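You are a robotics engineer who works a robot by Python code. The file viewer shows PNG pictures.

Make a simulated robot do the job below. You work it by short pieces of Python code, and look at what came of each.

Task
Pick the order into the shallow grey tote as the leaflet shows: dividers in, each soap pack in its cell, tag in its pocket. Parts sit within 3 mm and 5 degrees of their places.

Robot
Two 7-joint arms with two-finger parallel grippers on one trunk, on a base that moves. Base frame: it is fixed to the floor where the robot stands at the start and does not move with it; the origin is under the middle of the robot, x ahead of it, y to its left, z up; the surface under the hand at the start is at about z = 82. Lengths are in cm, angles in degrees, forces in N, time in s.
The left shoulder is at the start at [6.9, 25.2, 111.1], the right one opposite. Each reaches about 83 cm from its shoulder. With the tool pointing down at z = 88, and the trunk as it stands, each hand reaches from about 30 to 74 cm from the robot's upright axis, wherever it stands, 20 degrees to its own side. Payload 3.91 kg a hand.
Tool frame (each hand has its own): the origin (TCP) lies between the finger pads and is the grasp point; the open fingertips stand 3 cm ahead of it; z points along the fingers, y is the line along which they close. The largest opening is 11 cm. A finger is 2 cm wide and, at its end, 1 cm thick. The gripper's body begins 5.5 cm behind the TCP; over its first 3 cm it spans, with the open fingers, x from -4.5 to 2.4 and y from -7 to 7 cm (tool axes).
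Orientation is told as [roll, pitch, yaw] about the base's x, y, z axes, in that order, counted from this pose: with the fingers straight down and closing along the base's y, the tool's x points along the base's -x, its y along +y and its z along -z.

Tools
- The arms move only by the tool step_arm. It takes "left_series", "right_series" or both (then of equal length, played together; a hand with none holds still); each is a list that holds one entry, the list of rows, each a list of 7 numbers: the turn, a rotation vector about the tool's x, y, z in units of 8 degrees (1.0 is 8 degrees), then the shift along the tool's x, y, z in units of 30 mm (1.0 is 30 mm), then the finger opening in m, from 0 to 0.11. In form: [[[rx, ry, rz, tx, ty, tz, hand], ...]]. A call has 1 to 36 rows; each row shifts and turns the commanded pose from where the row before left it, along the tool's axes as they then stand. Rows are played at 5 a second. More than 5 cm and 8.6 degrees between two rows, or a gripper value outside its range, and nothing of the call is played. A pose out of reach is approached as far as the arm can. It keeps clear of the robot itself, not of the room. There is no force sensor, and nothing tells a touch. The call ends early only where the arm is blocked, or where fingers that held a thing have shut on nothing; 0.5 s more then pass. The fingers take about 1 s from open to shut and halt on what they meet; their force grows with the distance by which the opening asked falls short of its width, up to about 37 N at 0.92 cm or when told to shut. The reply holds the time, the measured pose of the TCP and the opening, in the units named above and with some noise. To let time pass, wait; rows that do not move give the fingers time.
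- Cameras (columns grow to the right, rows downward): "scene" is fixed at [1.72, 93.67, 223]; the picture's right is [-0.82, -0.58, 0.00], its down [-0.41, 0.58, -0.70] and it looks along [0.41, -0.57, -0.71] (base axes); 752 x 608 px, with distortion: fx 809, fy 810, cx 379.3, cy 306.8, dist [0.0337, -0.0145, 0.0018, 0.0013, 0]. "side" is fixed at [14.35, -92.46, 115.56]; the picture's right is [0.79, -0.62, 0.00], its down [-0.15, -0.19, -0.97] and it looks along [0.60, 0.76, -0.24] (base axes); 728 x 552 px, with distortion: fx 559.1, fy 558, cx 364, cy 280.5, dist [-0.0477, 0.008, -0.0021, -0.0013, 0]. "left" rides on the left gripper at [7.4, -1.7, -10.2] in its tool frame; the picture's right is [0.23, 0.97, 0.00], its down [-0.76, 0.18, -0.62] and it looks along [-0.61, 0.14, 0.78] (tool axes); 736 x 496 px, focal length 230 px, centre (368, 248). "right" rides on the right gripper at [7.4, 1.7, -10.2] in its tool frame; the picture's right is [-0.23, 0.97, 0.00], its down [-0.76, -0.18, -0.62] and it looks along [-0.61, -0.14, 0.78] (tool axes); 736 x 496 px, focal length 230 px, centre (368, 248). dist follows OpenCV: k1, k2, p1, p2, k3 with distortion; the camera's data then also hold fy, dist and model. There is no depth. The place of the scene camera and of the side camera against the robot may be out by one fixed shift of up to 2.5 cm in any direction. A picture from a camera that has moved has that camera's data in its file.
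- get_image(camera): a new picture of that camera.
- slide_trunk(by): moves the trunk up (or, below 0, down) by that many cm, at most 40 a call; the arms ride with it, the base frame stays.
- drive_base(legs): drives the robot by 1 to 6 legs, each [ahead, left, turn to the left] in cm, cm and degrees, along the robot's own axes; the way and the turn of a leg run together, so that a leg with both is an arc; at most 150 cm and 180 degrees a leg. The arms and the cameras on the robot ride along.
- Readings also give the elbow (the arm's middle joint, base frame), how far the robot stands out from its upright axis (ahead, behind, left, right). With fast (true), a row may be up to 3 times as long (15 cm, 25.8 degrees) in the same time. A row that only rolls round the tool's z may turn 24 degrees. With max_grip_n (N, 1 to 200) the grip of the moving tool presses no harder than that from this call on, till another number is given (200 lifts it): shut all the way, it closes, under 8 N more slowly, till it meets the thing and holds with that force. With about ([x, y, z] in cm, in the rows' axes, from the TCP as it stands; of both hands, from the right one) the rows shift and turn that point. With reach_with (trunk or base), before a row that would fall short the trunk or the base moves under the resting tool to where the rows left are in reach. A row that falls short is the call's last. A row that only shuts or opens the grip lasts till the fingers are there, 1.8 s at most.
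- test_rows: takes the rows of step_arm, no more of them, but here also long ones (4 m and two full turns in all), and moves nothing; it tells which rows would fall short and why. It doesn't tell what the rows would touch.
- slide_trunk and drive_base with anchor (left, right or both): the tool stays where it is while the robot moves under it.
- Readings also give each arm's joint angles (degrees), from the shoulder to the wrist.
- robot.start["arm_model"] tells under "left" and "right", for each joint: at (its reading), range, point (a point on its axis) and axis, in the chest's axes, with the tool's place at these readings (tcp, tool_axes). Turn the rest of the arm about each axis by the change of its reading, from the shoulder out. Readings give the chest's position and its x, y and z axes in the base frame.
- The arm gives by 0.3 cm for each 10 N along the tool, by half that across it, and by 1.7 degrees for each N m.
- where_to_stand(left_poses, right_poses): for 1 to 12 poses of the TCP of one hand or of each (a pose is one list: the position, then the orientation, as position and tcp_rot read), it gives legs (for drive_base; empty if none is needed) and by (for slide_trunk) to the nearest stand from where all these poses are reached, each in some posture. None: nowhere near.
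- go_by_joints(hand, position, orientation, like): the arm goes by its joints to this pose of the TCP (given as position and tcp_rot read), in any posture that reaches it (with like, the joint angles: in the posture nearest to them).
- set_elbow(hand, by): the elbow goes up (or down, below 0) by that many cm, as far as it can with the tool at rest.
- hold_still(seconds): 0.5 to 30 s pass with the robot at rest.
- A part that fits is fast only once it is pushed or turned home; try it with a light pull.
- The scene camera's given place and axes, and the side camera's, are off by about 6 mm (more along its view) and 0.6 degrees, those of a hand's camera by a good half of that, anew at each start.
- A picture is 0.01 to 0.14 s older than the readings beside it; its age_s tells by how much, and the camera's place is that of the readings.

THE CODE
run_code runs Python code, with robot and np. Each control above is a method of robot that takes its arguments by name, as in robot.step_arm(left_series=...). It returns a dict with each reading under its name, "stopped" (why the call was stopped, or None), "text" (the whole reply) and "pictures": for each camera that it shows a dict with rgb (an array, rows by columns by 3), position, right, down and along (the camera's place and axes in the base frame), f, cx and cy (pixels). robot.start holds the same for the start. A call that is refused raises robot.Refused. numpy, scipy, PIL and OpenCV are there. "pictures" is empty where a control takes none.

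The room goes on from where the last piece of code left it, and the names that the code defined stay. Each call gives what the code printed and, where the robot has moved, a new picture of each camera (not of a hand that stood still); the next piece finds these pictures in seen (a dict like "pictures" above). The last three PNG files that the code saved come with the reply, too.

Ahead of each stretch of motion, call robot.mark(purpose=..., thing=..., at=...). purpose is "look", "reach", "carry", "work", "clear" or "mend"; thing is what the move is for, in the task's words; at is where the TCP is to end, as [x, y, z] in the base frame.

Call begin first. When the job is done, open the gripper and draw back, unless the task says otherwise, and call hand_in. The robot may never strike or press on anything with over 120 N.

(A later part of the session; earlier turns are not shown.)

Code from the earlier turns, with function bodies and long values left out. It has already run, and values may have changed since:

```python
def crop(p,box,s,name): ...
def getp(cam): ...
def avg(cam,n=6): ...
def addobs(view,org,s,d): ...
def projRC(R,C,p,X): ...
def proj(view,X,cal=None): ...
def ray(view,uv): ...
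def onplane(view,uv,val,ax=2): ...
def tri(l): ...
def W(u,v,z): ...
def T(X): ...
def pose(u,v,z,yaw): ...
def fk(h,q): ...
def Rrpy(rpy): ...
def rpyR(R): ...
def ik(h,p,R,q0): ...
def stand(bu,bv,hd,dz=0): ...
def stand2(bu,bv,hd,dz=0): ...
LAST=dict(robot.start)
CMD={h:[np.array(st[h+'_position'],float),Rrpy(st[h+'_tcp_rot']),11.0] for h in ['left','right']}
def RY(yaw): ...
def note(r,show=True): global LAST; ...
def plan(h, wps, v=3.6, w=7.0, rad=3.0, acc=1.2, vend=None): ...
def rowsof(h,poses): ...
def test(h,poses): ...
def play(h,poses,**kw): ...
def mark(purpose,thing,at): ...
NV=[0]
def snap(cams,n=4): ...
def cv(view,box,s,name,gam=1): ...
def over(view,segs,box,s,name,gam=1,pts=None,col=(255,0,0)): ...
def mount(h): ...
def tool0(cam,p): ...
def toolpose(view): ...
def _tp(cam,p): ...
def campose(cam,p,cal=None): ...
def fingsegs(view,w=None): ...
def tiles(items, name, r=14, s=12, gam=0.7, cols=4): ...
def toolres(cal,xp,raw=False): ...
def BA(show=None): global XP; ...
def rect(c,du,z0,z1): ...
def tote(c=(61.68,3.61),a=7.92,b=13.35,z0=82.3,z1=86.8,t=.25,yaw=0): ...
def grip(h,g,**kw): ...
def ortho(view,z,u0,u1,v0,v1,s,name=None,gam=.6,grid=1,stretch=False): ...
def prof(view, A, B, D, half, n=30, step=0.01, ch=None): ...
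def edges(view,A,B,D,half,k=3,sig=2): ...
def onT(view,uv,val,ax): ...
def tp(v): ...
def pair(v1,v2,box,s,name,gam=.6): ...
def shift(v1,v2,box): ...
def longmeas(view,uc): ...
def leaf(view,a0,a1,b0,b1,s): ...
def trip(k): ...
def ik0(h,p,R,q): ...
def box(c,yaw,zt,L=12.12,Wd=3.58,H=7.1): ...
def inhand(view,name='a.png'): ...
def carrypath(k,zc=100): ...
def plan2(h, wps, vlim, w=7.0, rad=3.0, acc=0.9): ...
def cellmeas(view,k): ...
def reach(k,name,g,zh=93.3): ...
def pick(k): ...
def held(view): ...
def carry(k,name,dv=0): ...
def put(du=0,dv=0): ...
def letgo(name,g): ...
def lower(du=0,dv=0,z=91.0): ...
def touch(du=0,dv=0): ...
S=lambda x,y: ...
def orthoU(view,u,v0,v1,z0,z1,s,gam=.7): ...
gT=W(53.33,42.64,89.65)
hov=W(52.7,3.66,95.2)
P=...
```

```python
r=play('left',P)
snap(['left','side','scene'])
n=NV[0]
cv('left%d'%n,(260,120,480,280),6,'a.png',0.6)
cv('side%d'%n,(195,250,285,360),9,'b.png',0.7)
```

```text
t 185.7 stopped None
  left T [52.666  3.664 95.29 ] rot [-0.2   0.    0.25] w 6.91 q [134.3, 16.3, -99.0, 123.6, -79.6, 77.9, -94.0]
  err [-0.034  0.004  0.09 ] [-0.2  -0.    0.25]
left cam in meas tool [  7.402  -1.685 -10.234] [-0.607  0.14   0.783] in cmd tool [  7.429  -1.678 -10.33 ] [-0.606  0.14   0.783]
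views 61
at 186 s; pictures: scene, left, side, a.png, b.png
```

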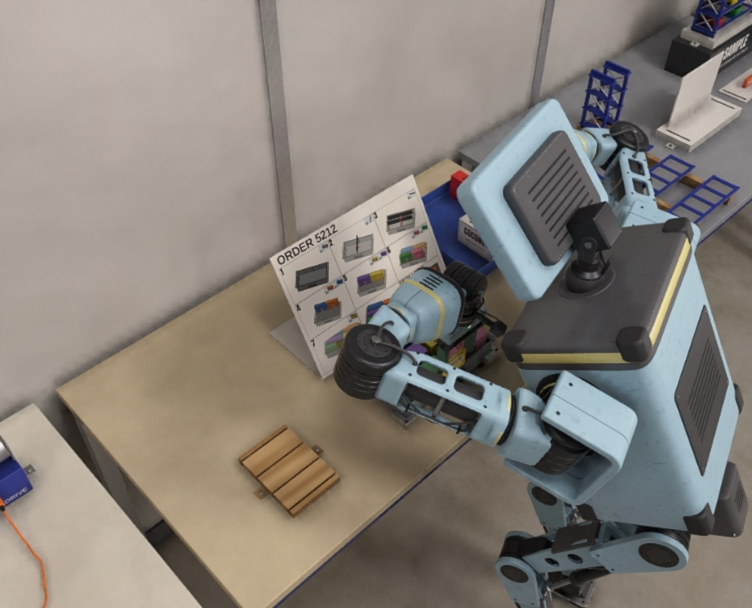

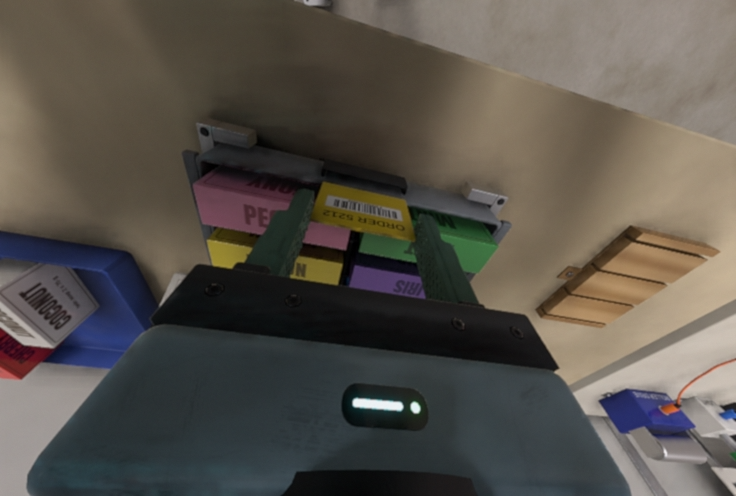

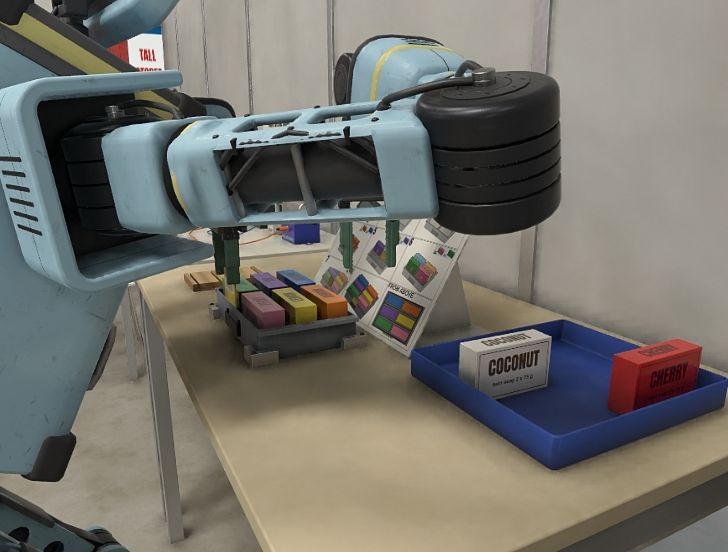

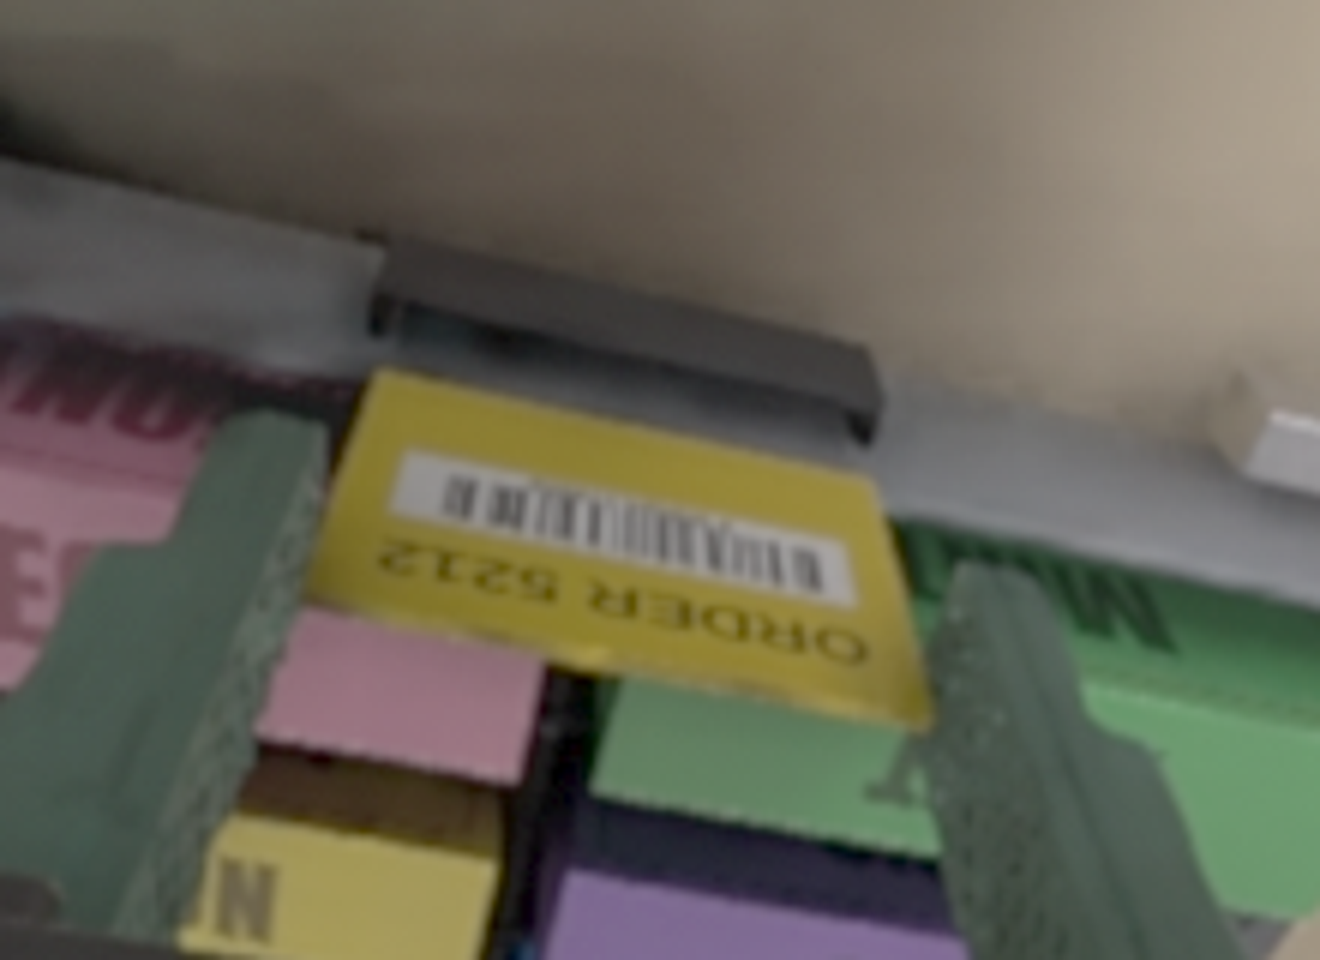

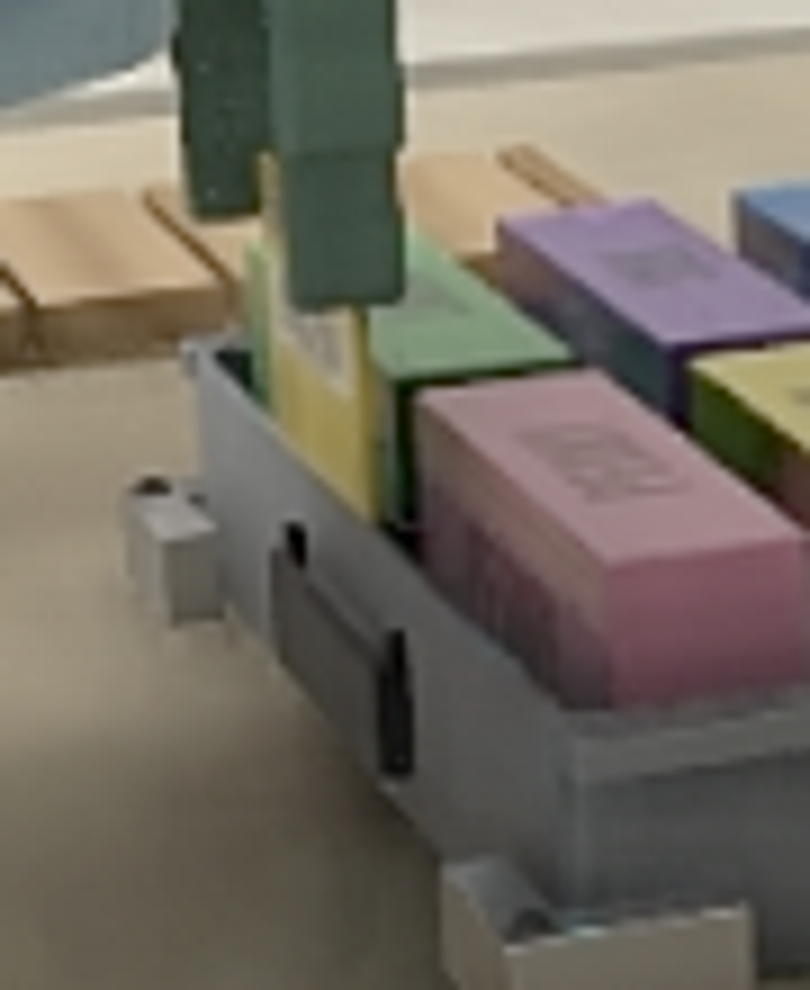

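```python
L='left61'; S='side61'
print(tp(L))
def c2p(X,box,s): return (box[0]+X[0]/s-0.5, box[1]+X[1]/s-0.5)
bL=(260,120,480,280); bS=(195,250,285,360)
tagL={'bR':(378,368),'bL':(872,480),'tR':(303,598),'tL':(935,722)}
for u in [52.7,52.8,52.9,53.0,53.1]:
    o={k:onT(L,c2p(x,bL,6),u,0) for k,x in tagL.items()}
    print(u,{k:np.round(v,2) for k,v in o.items()}, 'wb',round(o['bL'][1]-o['bR'][1],2),'wt',round(o['tL'][1]-o['tR'][1],2))
pk={'postR':(378,335),'postL':(864,446),'innerR':(392,298),'innerL':(848,410),'botR':(386,243),'botL':(868,345)}
for u in [52.8,53.0,53.2]:
    print(u,{k:np.round(onT(L,c2p(x,bL,6),u,0),2) for k,x in pk.items()})
print(tri([(L,c2p((378,368),bL,6)),(S,c2p((368,520),bS,9))]))
print(tri([(L,c2p((872,480),bL,6)),(S,c2p((276,425),bS,9))]))
print(tri([(L,c2p((378,335),bL,6)),(S,c2p((398,628),bS,9))]))
print(tri([(L,c2p((864,446),bL,6)),(S,c2p((298,522),bS,9))]))
```

```text
left61 [52.656  3.679 95.291] [-0.241 -0.001  0.203]
None
52.7 {'bR': array([52.7 ,  0.12, 88.35]), 'bL': array([52.7 ,  6.97, 88.38]), 'tR': array([52.7 ,  0.27, 94.02]), 'tL': array([52.7 ,  6.98, 93.98])} wb 6.85 wt 6.71
52.8 {'bR': array([52.8 ,  0.1 , 88.13]), 'bL': array([52.8 ,  7.04, 88.16]), 'tR': array([52.8 ,  0.25, 93.87]), 'tL': array([52.8 ,  7.04, 93.83])} wb 6.94 wt 6.79
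52.9 {'bR': array([52.9 ,  0.07, 87.91]), 'bL': array([52.9 ,  7.1 , 87.94]), 'tR': array([52.9 ,  0.22, 93.72]), 'tL': array([52.9 ,  7.1 , 93.68])} wb 7.03 wt 6.88
53.0 {'bR': array([53.  ,  0.05, 87.69]), 'bL': array([53.  ,  7.16, 87.72]), 'tR': array([53.  ,  0.2 , 93.57]), 'tL': array([53.  ,  7.17, 93.53])} wb 7.11 wt 6.96
53.1 {'bR': array([53.1 ,  0.02, 87.47]), 'bL': array([53.1 ,  7.22, 87.5 ]), 'tR': array([53.1 ,  0.18, 93.42]), 'tL': array([53.1 ,  7.23, 93.38])} wb 7.2 wt 7.05
52.8 {'postR': array([52.8 , -0.07, 87.07]), 'postL': array([52.8 ,  7.05, 87.08]), 'innerR': array([52.8 , -0.09, 85.66]), 'innerL': array([52.8 ,  6.93, 85.89]), 'botR': array([52.8 , -0.51, 83.5 ]), 'botL': array([52.8 ,  7.62, 82.92])}
53.0 {'postR': array([53.  , -0.12, 86.61]), 'postL': array([53.  ,  7.17, 86.61]), 'innerR': array([53.  , -0.14, 85.15]), 'innerL': array([53.  ,  7.06, 85.4 ]), 'botR': array([53.  , -0.57, 82.95]), 'botL': array([53.  ,  7.76, 82.35])}
53.2 {'postR': array([53.2 , -0.18, 86.14]), 'postL': array([53.2 ,  7.3 , 86.14]), 'innerR': array([53.2 , -0.19, 84.65]), 'innerL': array([53.2 ,  7.18, 84.9 ]), 'botR': array([53.2 , -0.64, 82.39]), 'botL': array([53.2 ,  7.9 , 81.78])}
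[ 51.838 -10.12   88.163]
[53.142 -3.329 88.249]
[ 52.165 -10.461  86.128]
[53.584 -3.129 86.165]
at 186 s; pictures: none, as the robot has not moved
```

```python
bb=(220,290,250,342)
cv(S,bb,20,'b.png',0.6)
cv(L,(312,150,342,190),24,'a.png',0.45)
cv(L,(388,168,418,208),24,'c.png',0.45)
for X in [(362,480),(382,480)]:
    print('tag',np.round(onT(S,c2p(X,bS,9),0.1,1),2))
for X in [(385,640),(408,640),(380,720),(413,720),(397,776),(397,627)]:
    print('post',np.round(onT(S,c2p(X,bS,9),-0.35,1),2))
```

```text
tag [52.78  0.1  88.94]
tag [53.15  0.1  88.89]
post [52.91 -0.35 85.99]
post [53.33 -0.35 85.93]
post [52.72 -0.35 84.47]
post [53.33 -0.35 84.38]
post [52.97 -0.35 83.35]
post [53.14 -0.35 86.21]
at 186 s; pictures: b.png, a.png, c.png
```

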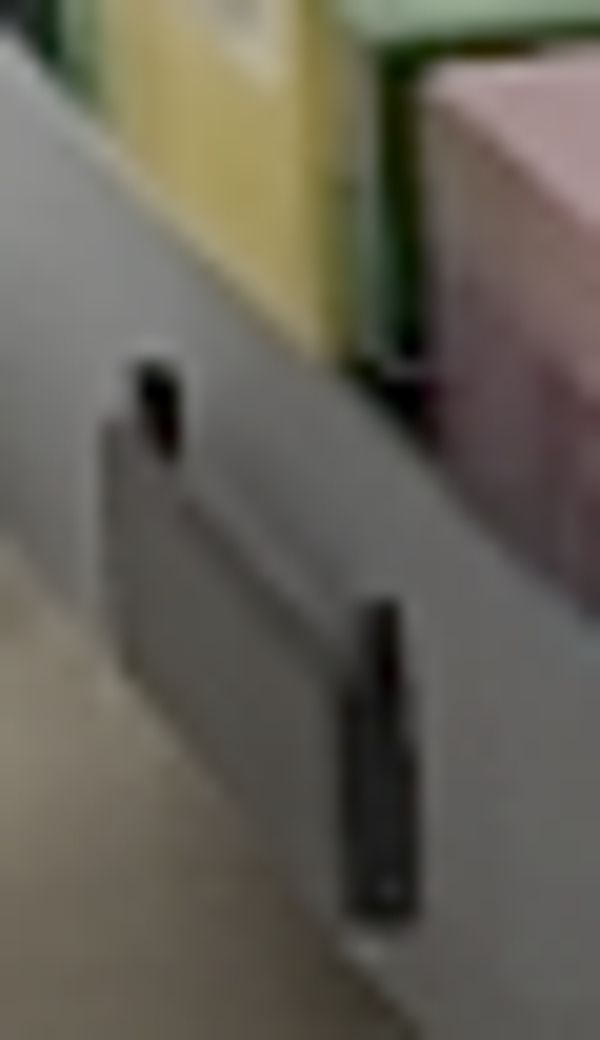

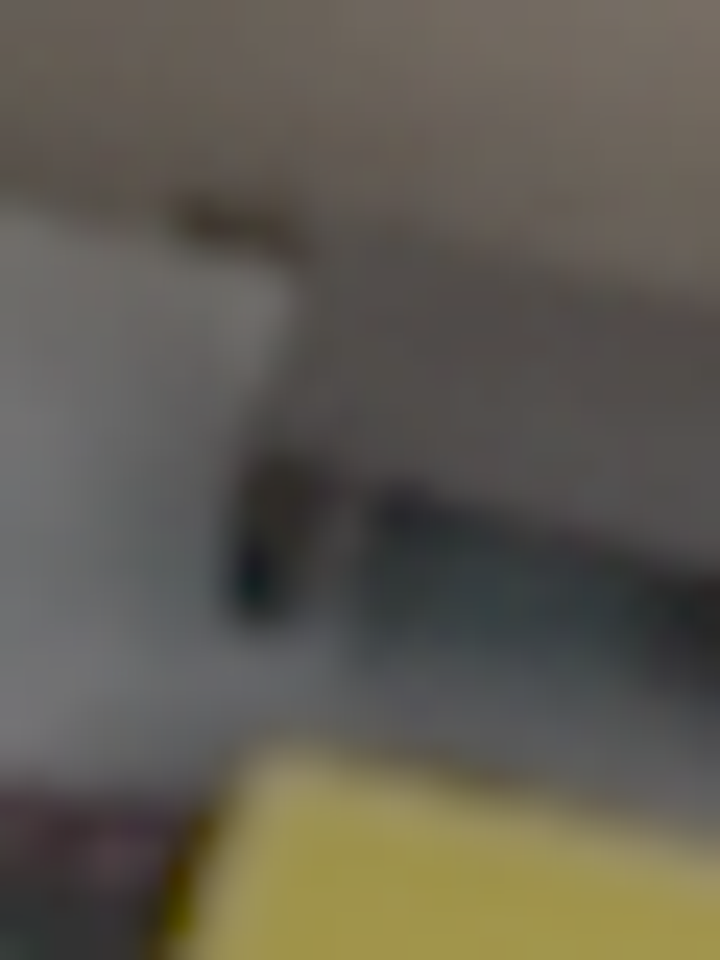

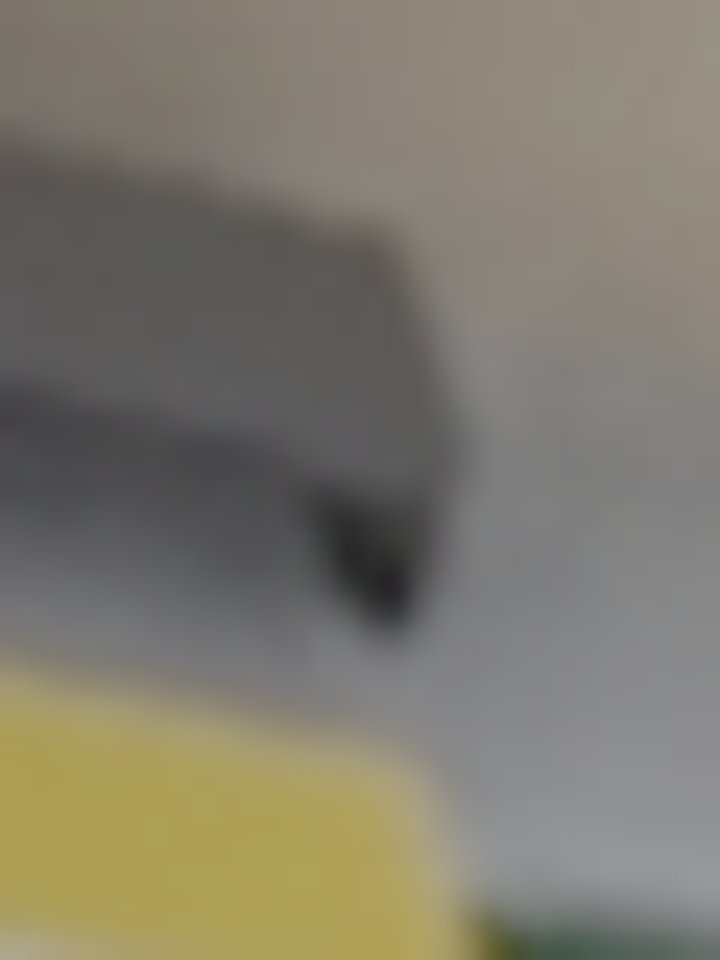

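```python
P=plan2('left',[(W(52.78,3.66,94.0),None,None),(W(52.88,3.66,93.4),None,None),(W(52.88,3.66,92.85),None,None)],[0.6,0.45,0.35],rad=0.3,acc=0.4)
print(len(P))
r=play('left',P)
snap(['left','side'])
n=NV[0]; L='left%d'%n; S='side%d'%n
tp(L)
cv(L,bL,6,'a.png',0.55)
cv(S,bb,20,'b.png',0.6)
```

```text
8
t 187.5 stopped None
  left T [52.972  3.714 93.01 ] rot [-0.1   0.    0.35] w 6.91 q [132.0, 15.6, -101.2, 123.3, -83.1, 76.6, -93.3]
  err [0.092 0.054 0.16 ] [-0.1  -0.    0.35]
left cam in meas tool [  7.526  -1.82  -10.187] [-0.607  0.141  0.783] in cmd tool [  7.423  -1.794 -10.35 ] [-0.606  0.143  0.783]
views 62
left62 [52.899  3.664 92.988] [-0.083  0.015  0.255]
at 188 s; pictures: scene, left, side, a.png, b.png
```

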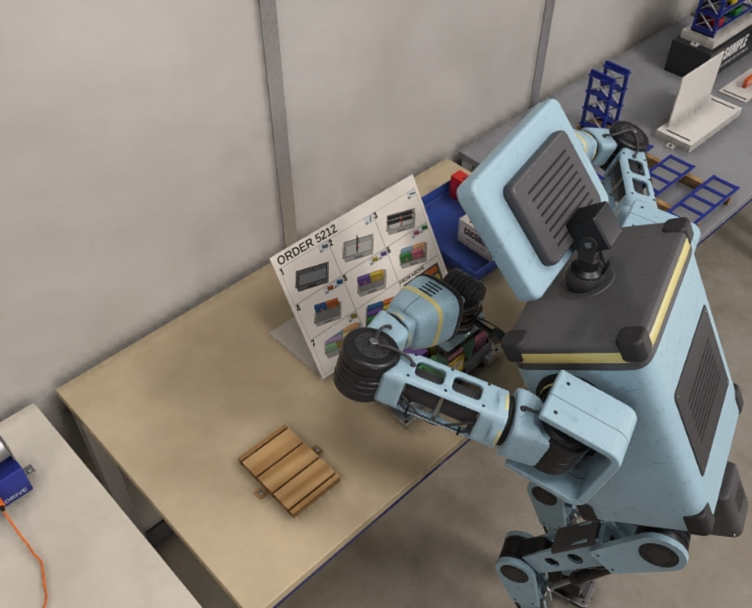

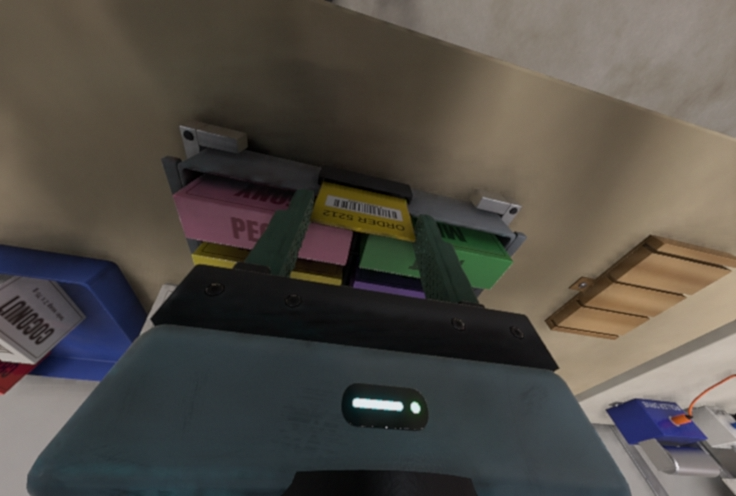

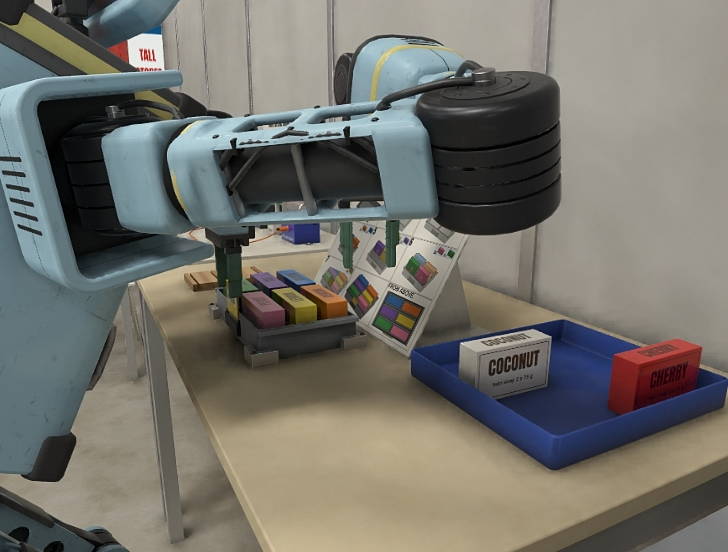

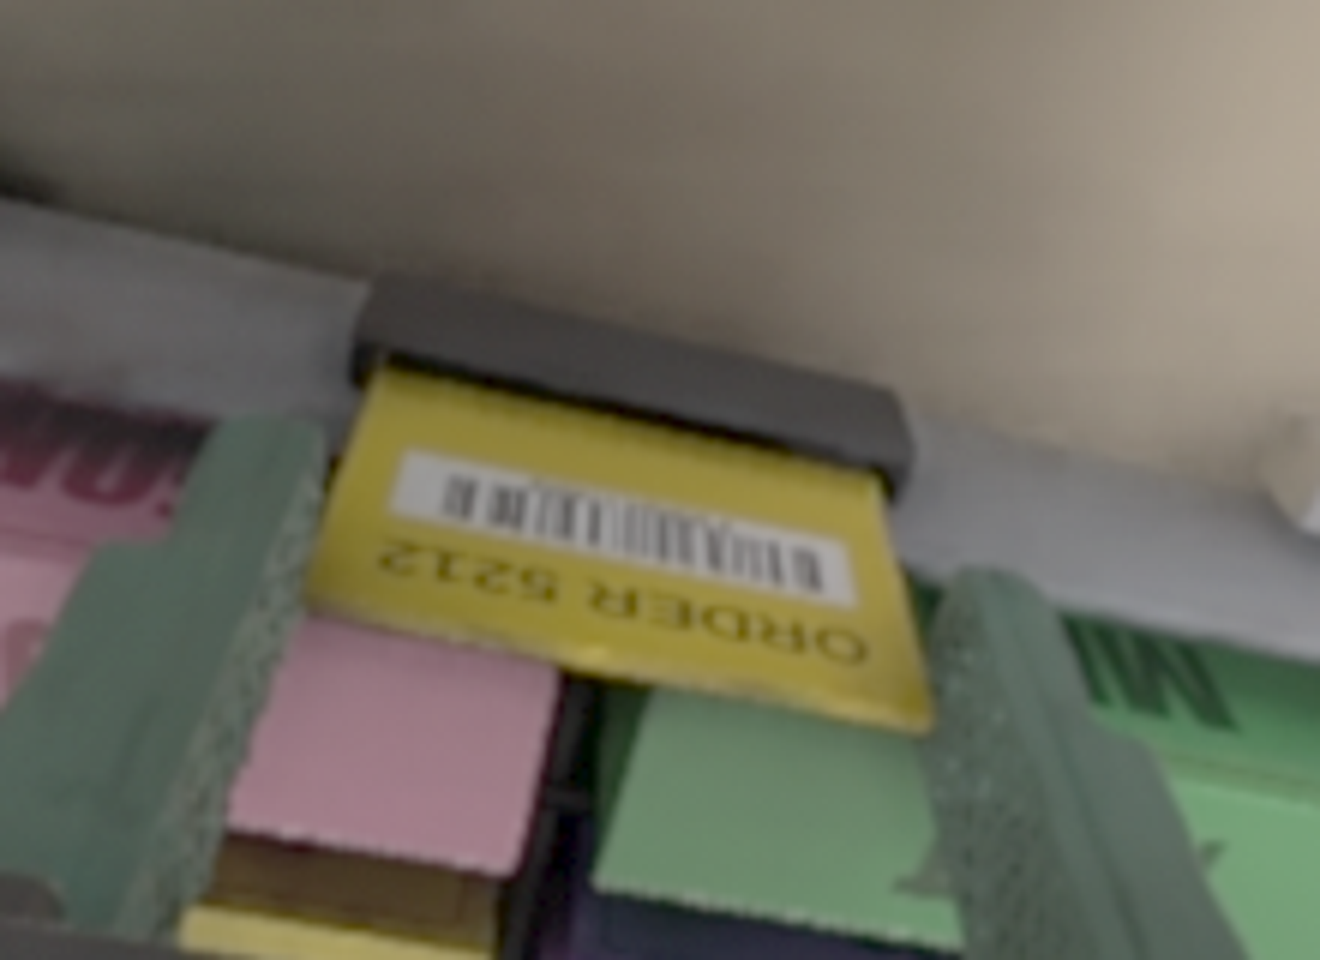

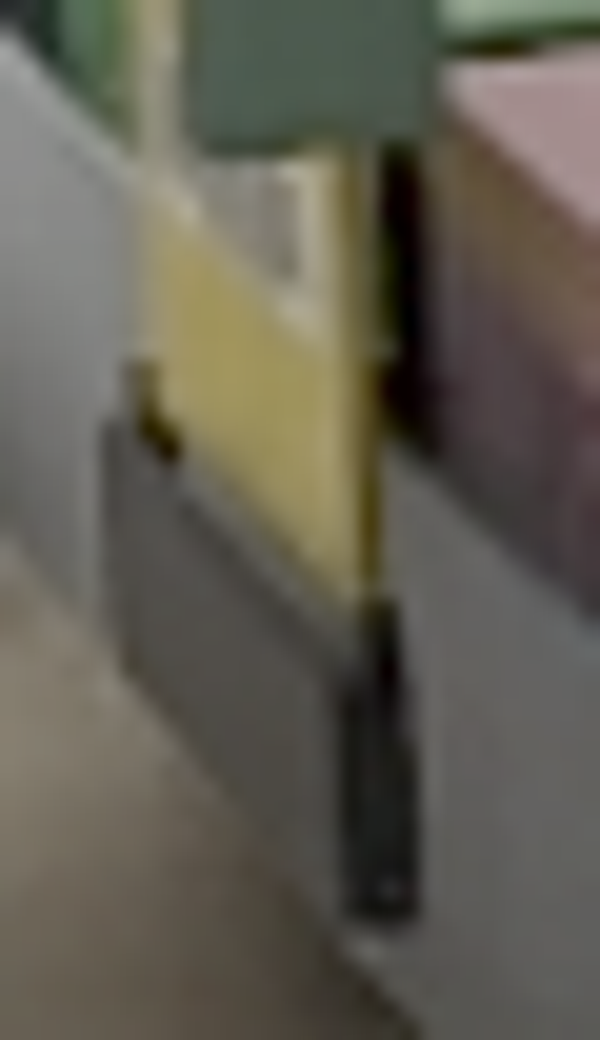

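```python
P=plan2('left',[(W(52.88,3.66,91.9),None,None),(W(52.86,3.66,90.45),None,None)],[0.3,0.4],rad=0.3,acc=0.3)
print(len(P))
r=play('left',P)
snap(['left','side'])
n=NV[0]; L='left%d'%n; S='side%d'%n
tp(L)
print(shift('left62',L,(335,200,400,228)))
cv(L,bL,6,'a.png',0.55)
cv(S,bb,20,'b.png',0.6)
```

```text
10
t 189.6 stopped None
  left T [52.836  3.524 90.8  ] rot [0.   0.   0.25] w 6.91 q [130.8, 15.0, -104.0, 123.5, -85.9, 74.6, -92.5]
  err [-0.024 -0.136  0.35 ] [0.   0.   0.25]
left cam in meas tool [  7.476  -1.582 -10.32 ] [-0.608  0.141  0.781] in cmd tool [  7.493  -1.751 -10.67 ] [-0.608  0.144  0.781]
views 63
left63 [52.794  3.594 90.849] [-0.    -0.064  0.197]
(array([4.737, 2.921]), 0.24)
at 190 s; pictures: scene, left, side, a.png, b.png
```

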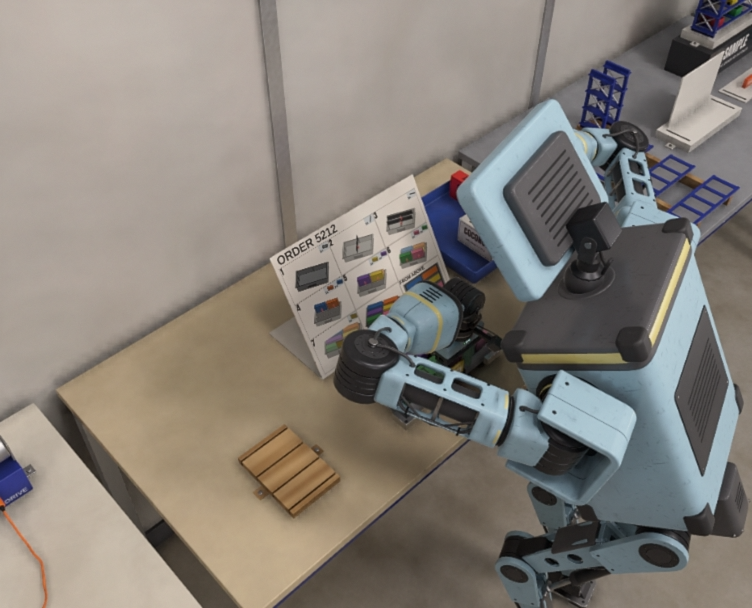

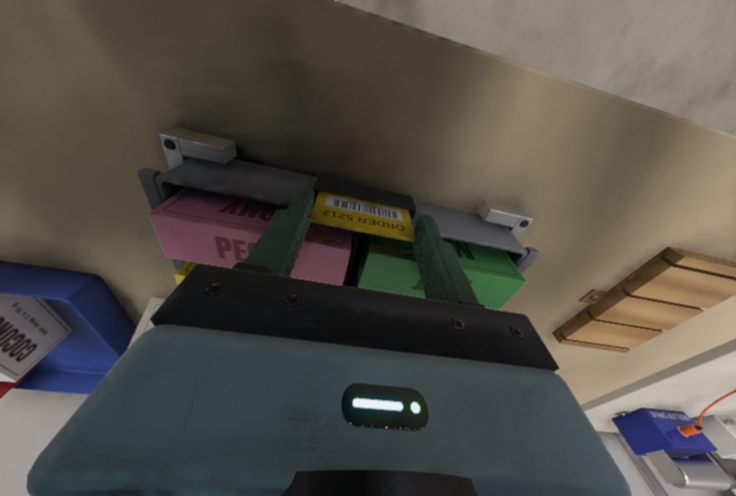

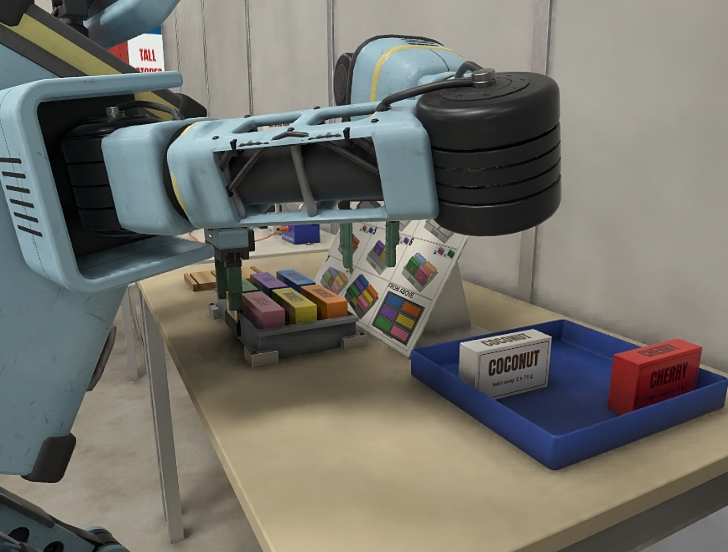

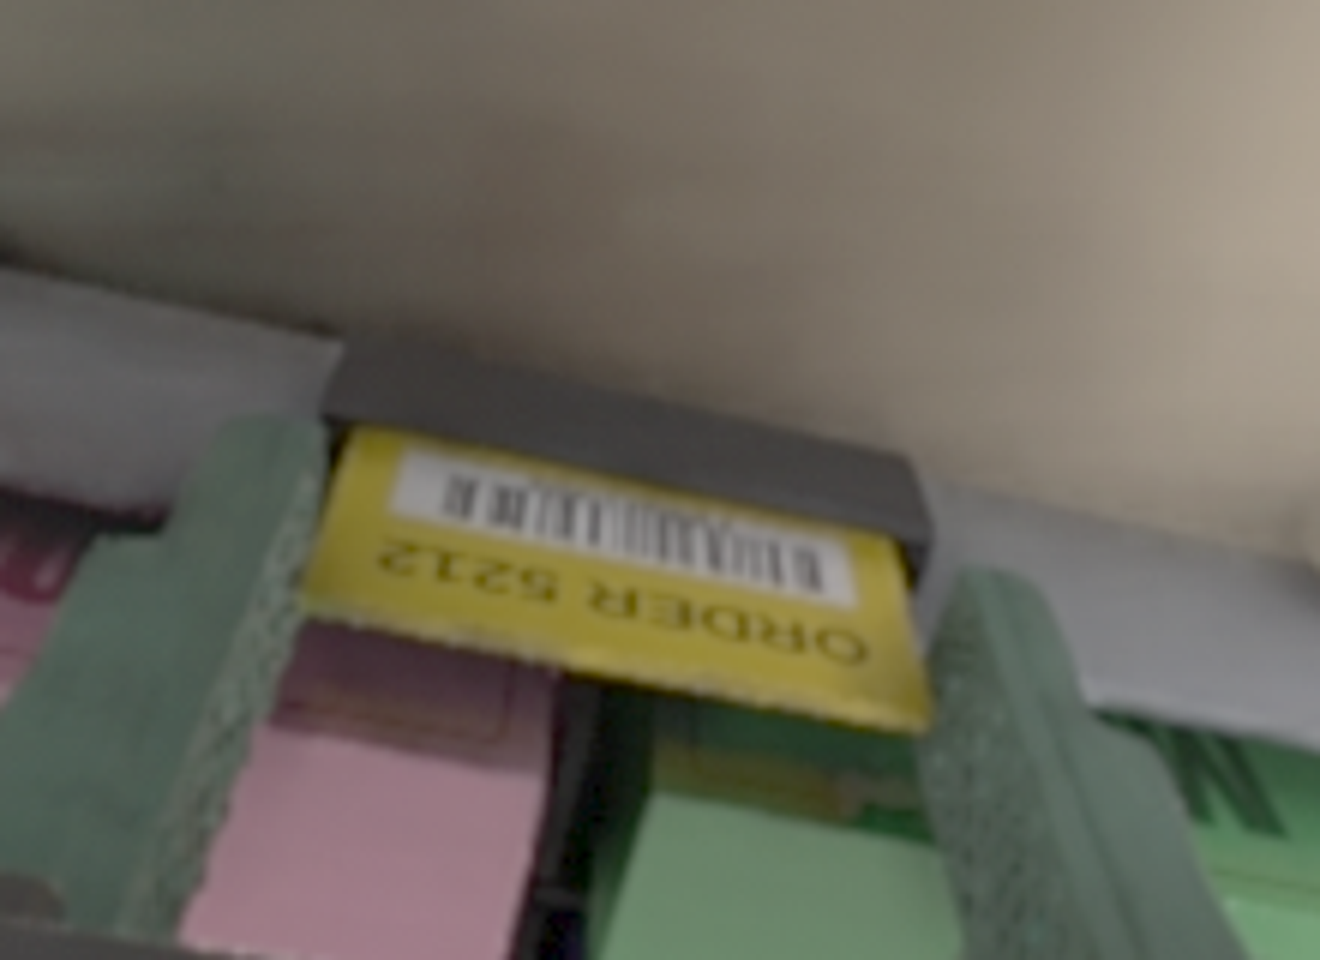

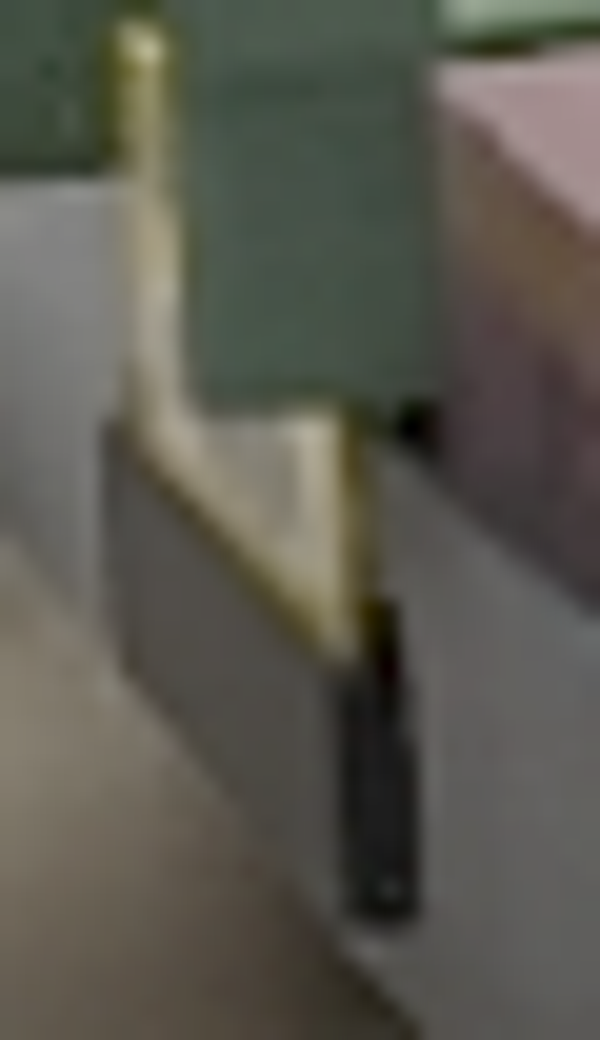

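```python
mark('work','tag',W(52.86,3.66,90.8))
P=plan('left',[(W(52.86,3.66,90.15),None,None)],v=0.2,acc=0.2)
print(len(P))
r=play('left',P)
snap(['left','side'])
n=NV[0]; L='left%d'%n; S='side%d'%n
tp(L)
print('tag',shift('left63',L,(335,205,400,228)))
print('packs',shift('left63',L,(160,130,280,260)))
print('side finger',shift('side63',S,(208,232,252,275)))
cv(L,bL,6,'a.png',0.55)
cv(S,bb,20,'b.png',0.6)
```

```text
3
t 190.5 stopped None
  left T [52.985  3.441 90.73 ] rot [-0.2  -0.2   0.15] w 6.98 q [130.7, 15.1, -104.0, 123.3, -86.3, 74.5, -92.6]
  err [ 0.125 -0.219  0.58 ] [-0.2  -0.2   0.15]
left cam in meas tool [  7.545  -1.55  -10.171] [-0.607  0.144  0.781] in cmd tool [  7.452  -1.753 -10.73 ] [-0.61   0.143  0.78 ]
views 64
left64 [52.905  3.535 90.703] [-0.167 -0.241  0.175]
tag (array([0.265, 0.229]), 0.96)
packs (array([-0.702, -1.791]), 0.99)
side finger (array([0.783, 0.243]), 0.99)
at 191 s; pictures: scene, side, a.png, b.png
```

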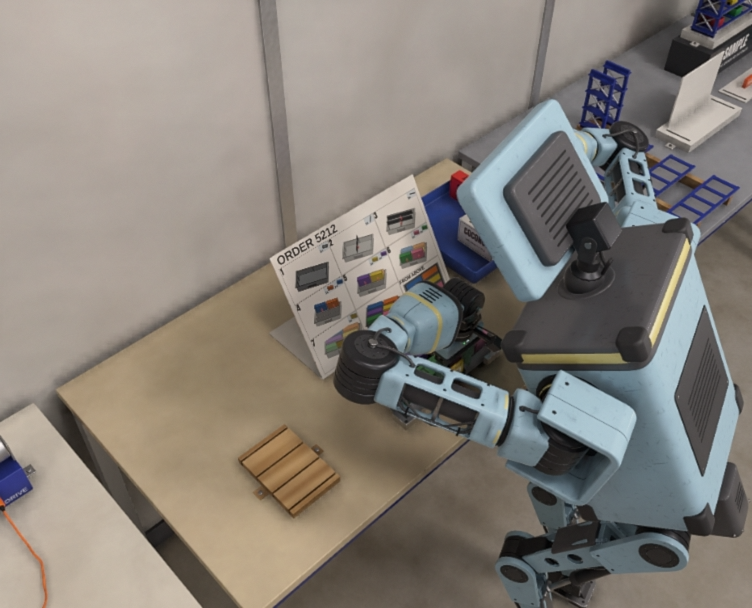

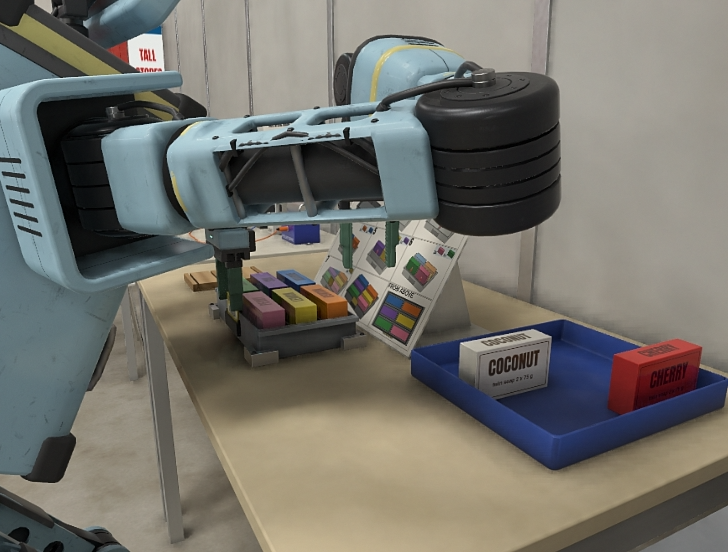

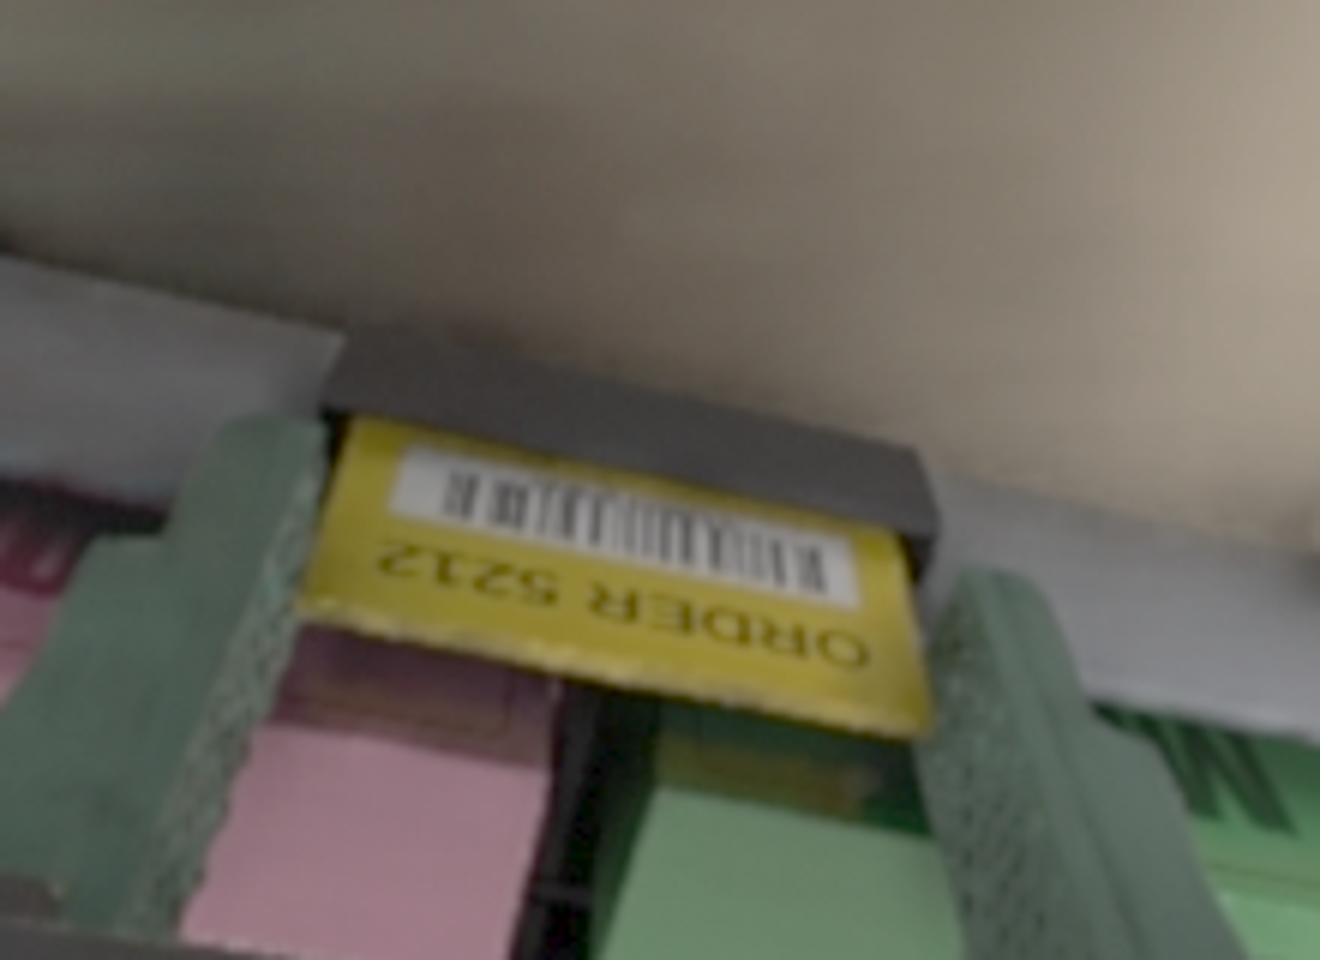

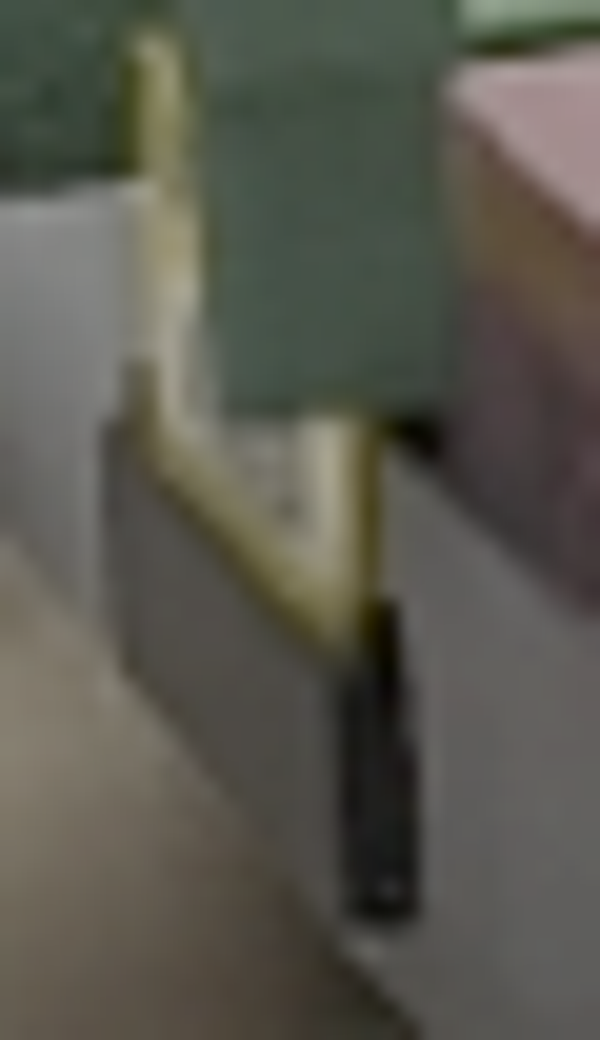

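```python
park=W(51.0,15.0,102.0)
mark('clear','tag',park)
P=plan('left',[(W(52.86,3.66,90.7),None,None)],v=0.4,acc=0.4)
r=play('left',P)
r=grip('left',8.8)
P=plan2('left',[(W(52.8,3.66,94.5),None,None),(W(52.3,5.0,99.0),None,None),(park,None,None)],[1.6,2.6,3.2],rad=3.0)
print(len(P)); t=test('left',P)
if t['stopped'] is None and 'every row is in reach' in t['text']:
    r=play('left',P)
snap(['left','side','scene','right'])
n=NV[0]; L='left%d'%n; S='side%d'%n
tp(L)
cv(L,(120,100,420,300),4,'a.png',0.6)
cv(S,(195,255,375,375),7,'b.png',0.7)
```

```text
t 191.2 stopped None
  left T [52.953  3.445 90.72 ] rot [-0.2  -0.1   0.15] w 6.91 q [130.7, 15.1, -104.0, 123.4, -86.2, 74.5, -92.5]
  err [ 0.093 -0.215  0.02 ] [-0.2  -0.1   0.15]
t 191.8 stopped None
  left T [52.862  3.702 90.64 ] rot [-0.2  -0.1   0.05] w 8.84 q [130.6, 15.1, -104.0, 123.5, -86.3, 74.5, -92.5]
  err [ 0.002  0.042 -0.06 ] [-0.2  -0.1   0.05]
14
14 rows: every row is in reach
t 194.9 stopped None
  left T [ 51.058  14.925 102.15 ] rot [-0.2  -0.1   0.15] w 8.84 q [140.5, 39.1, -93.5, 129.9, -70.5, 86.9, -109.1]
  err [ 0.058 -0.075  0.15 ] [-0.2  -0.1   0.15]
left cam in meas tool [  7.518  -1.725 -10.317] [-0.608  0.143  0.781] in cmd tool [  7.474  -1.784 -10.46 ] [-0.609  0.142  0.78 ]
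right cam in meas tool [  7.432   1.696 -10.297] [-0.606 -0.143  0.783] in cmd tool [  7.722   1.554 -10.23 ] [-0.608 -0.137  0.782]
views 65
left65 [ 50.994  14.929 102.198] [-0.205 -0.169  0.18 ]
at 195 s; pictures: scene, left, side, a.png, b.png
```

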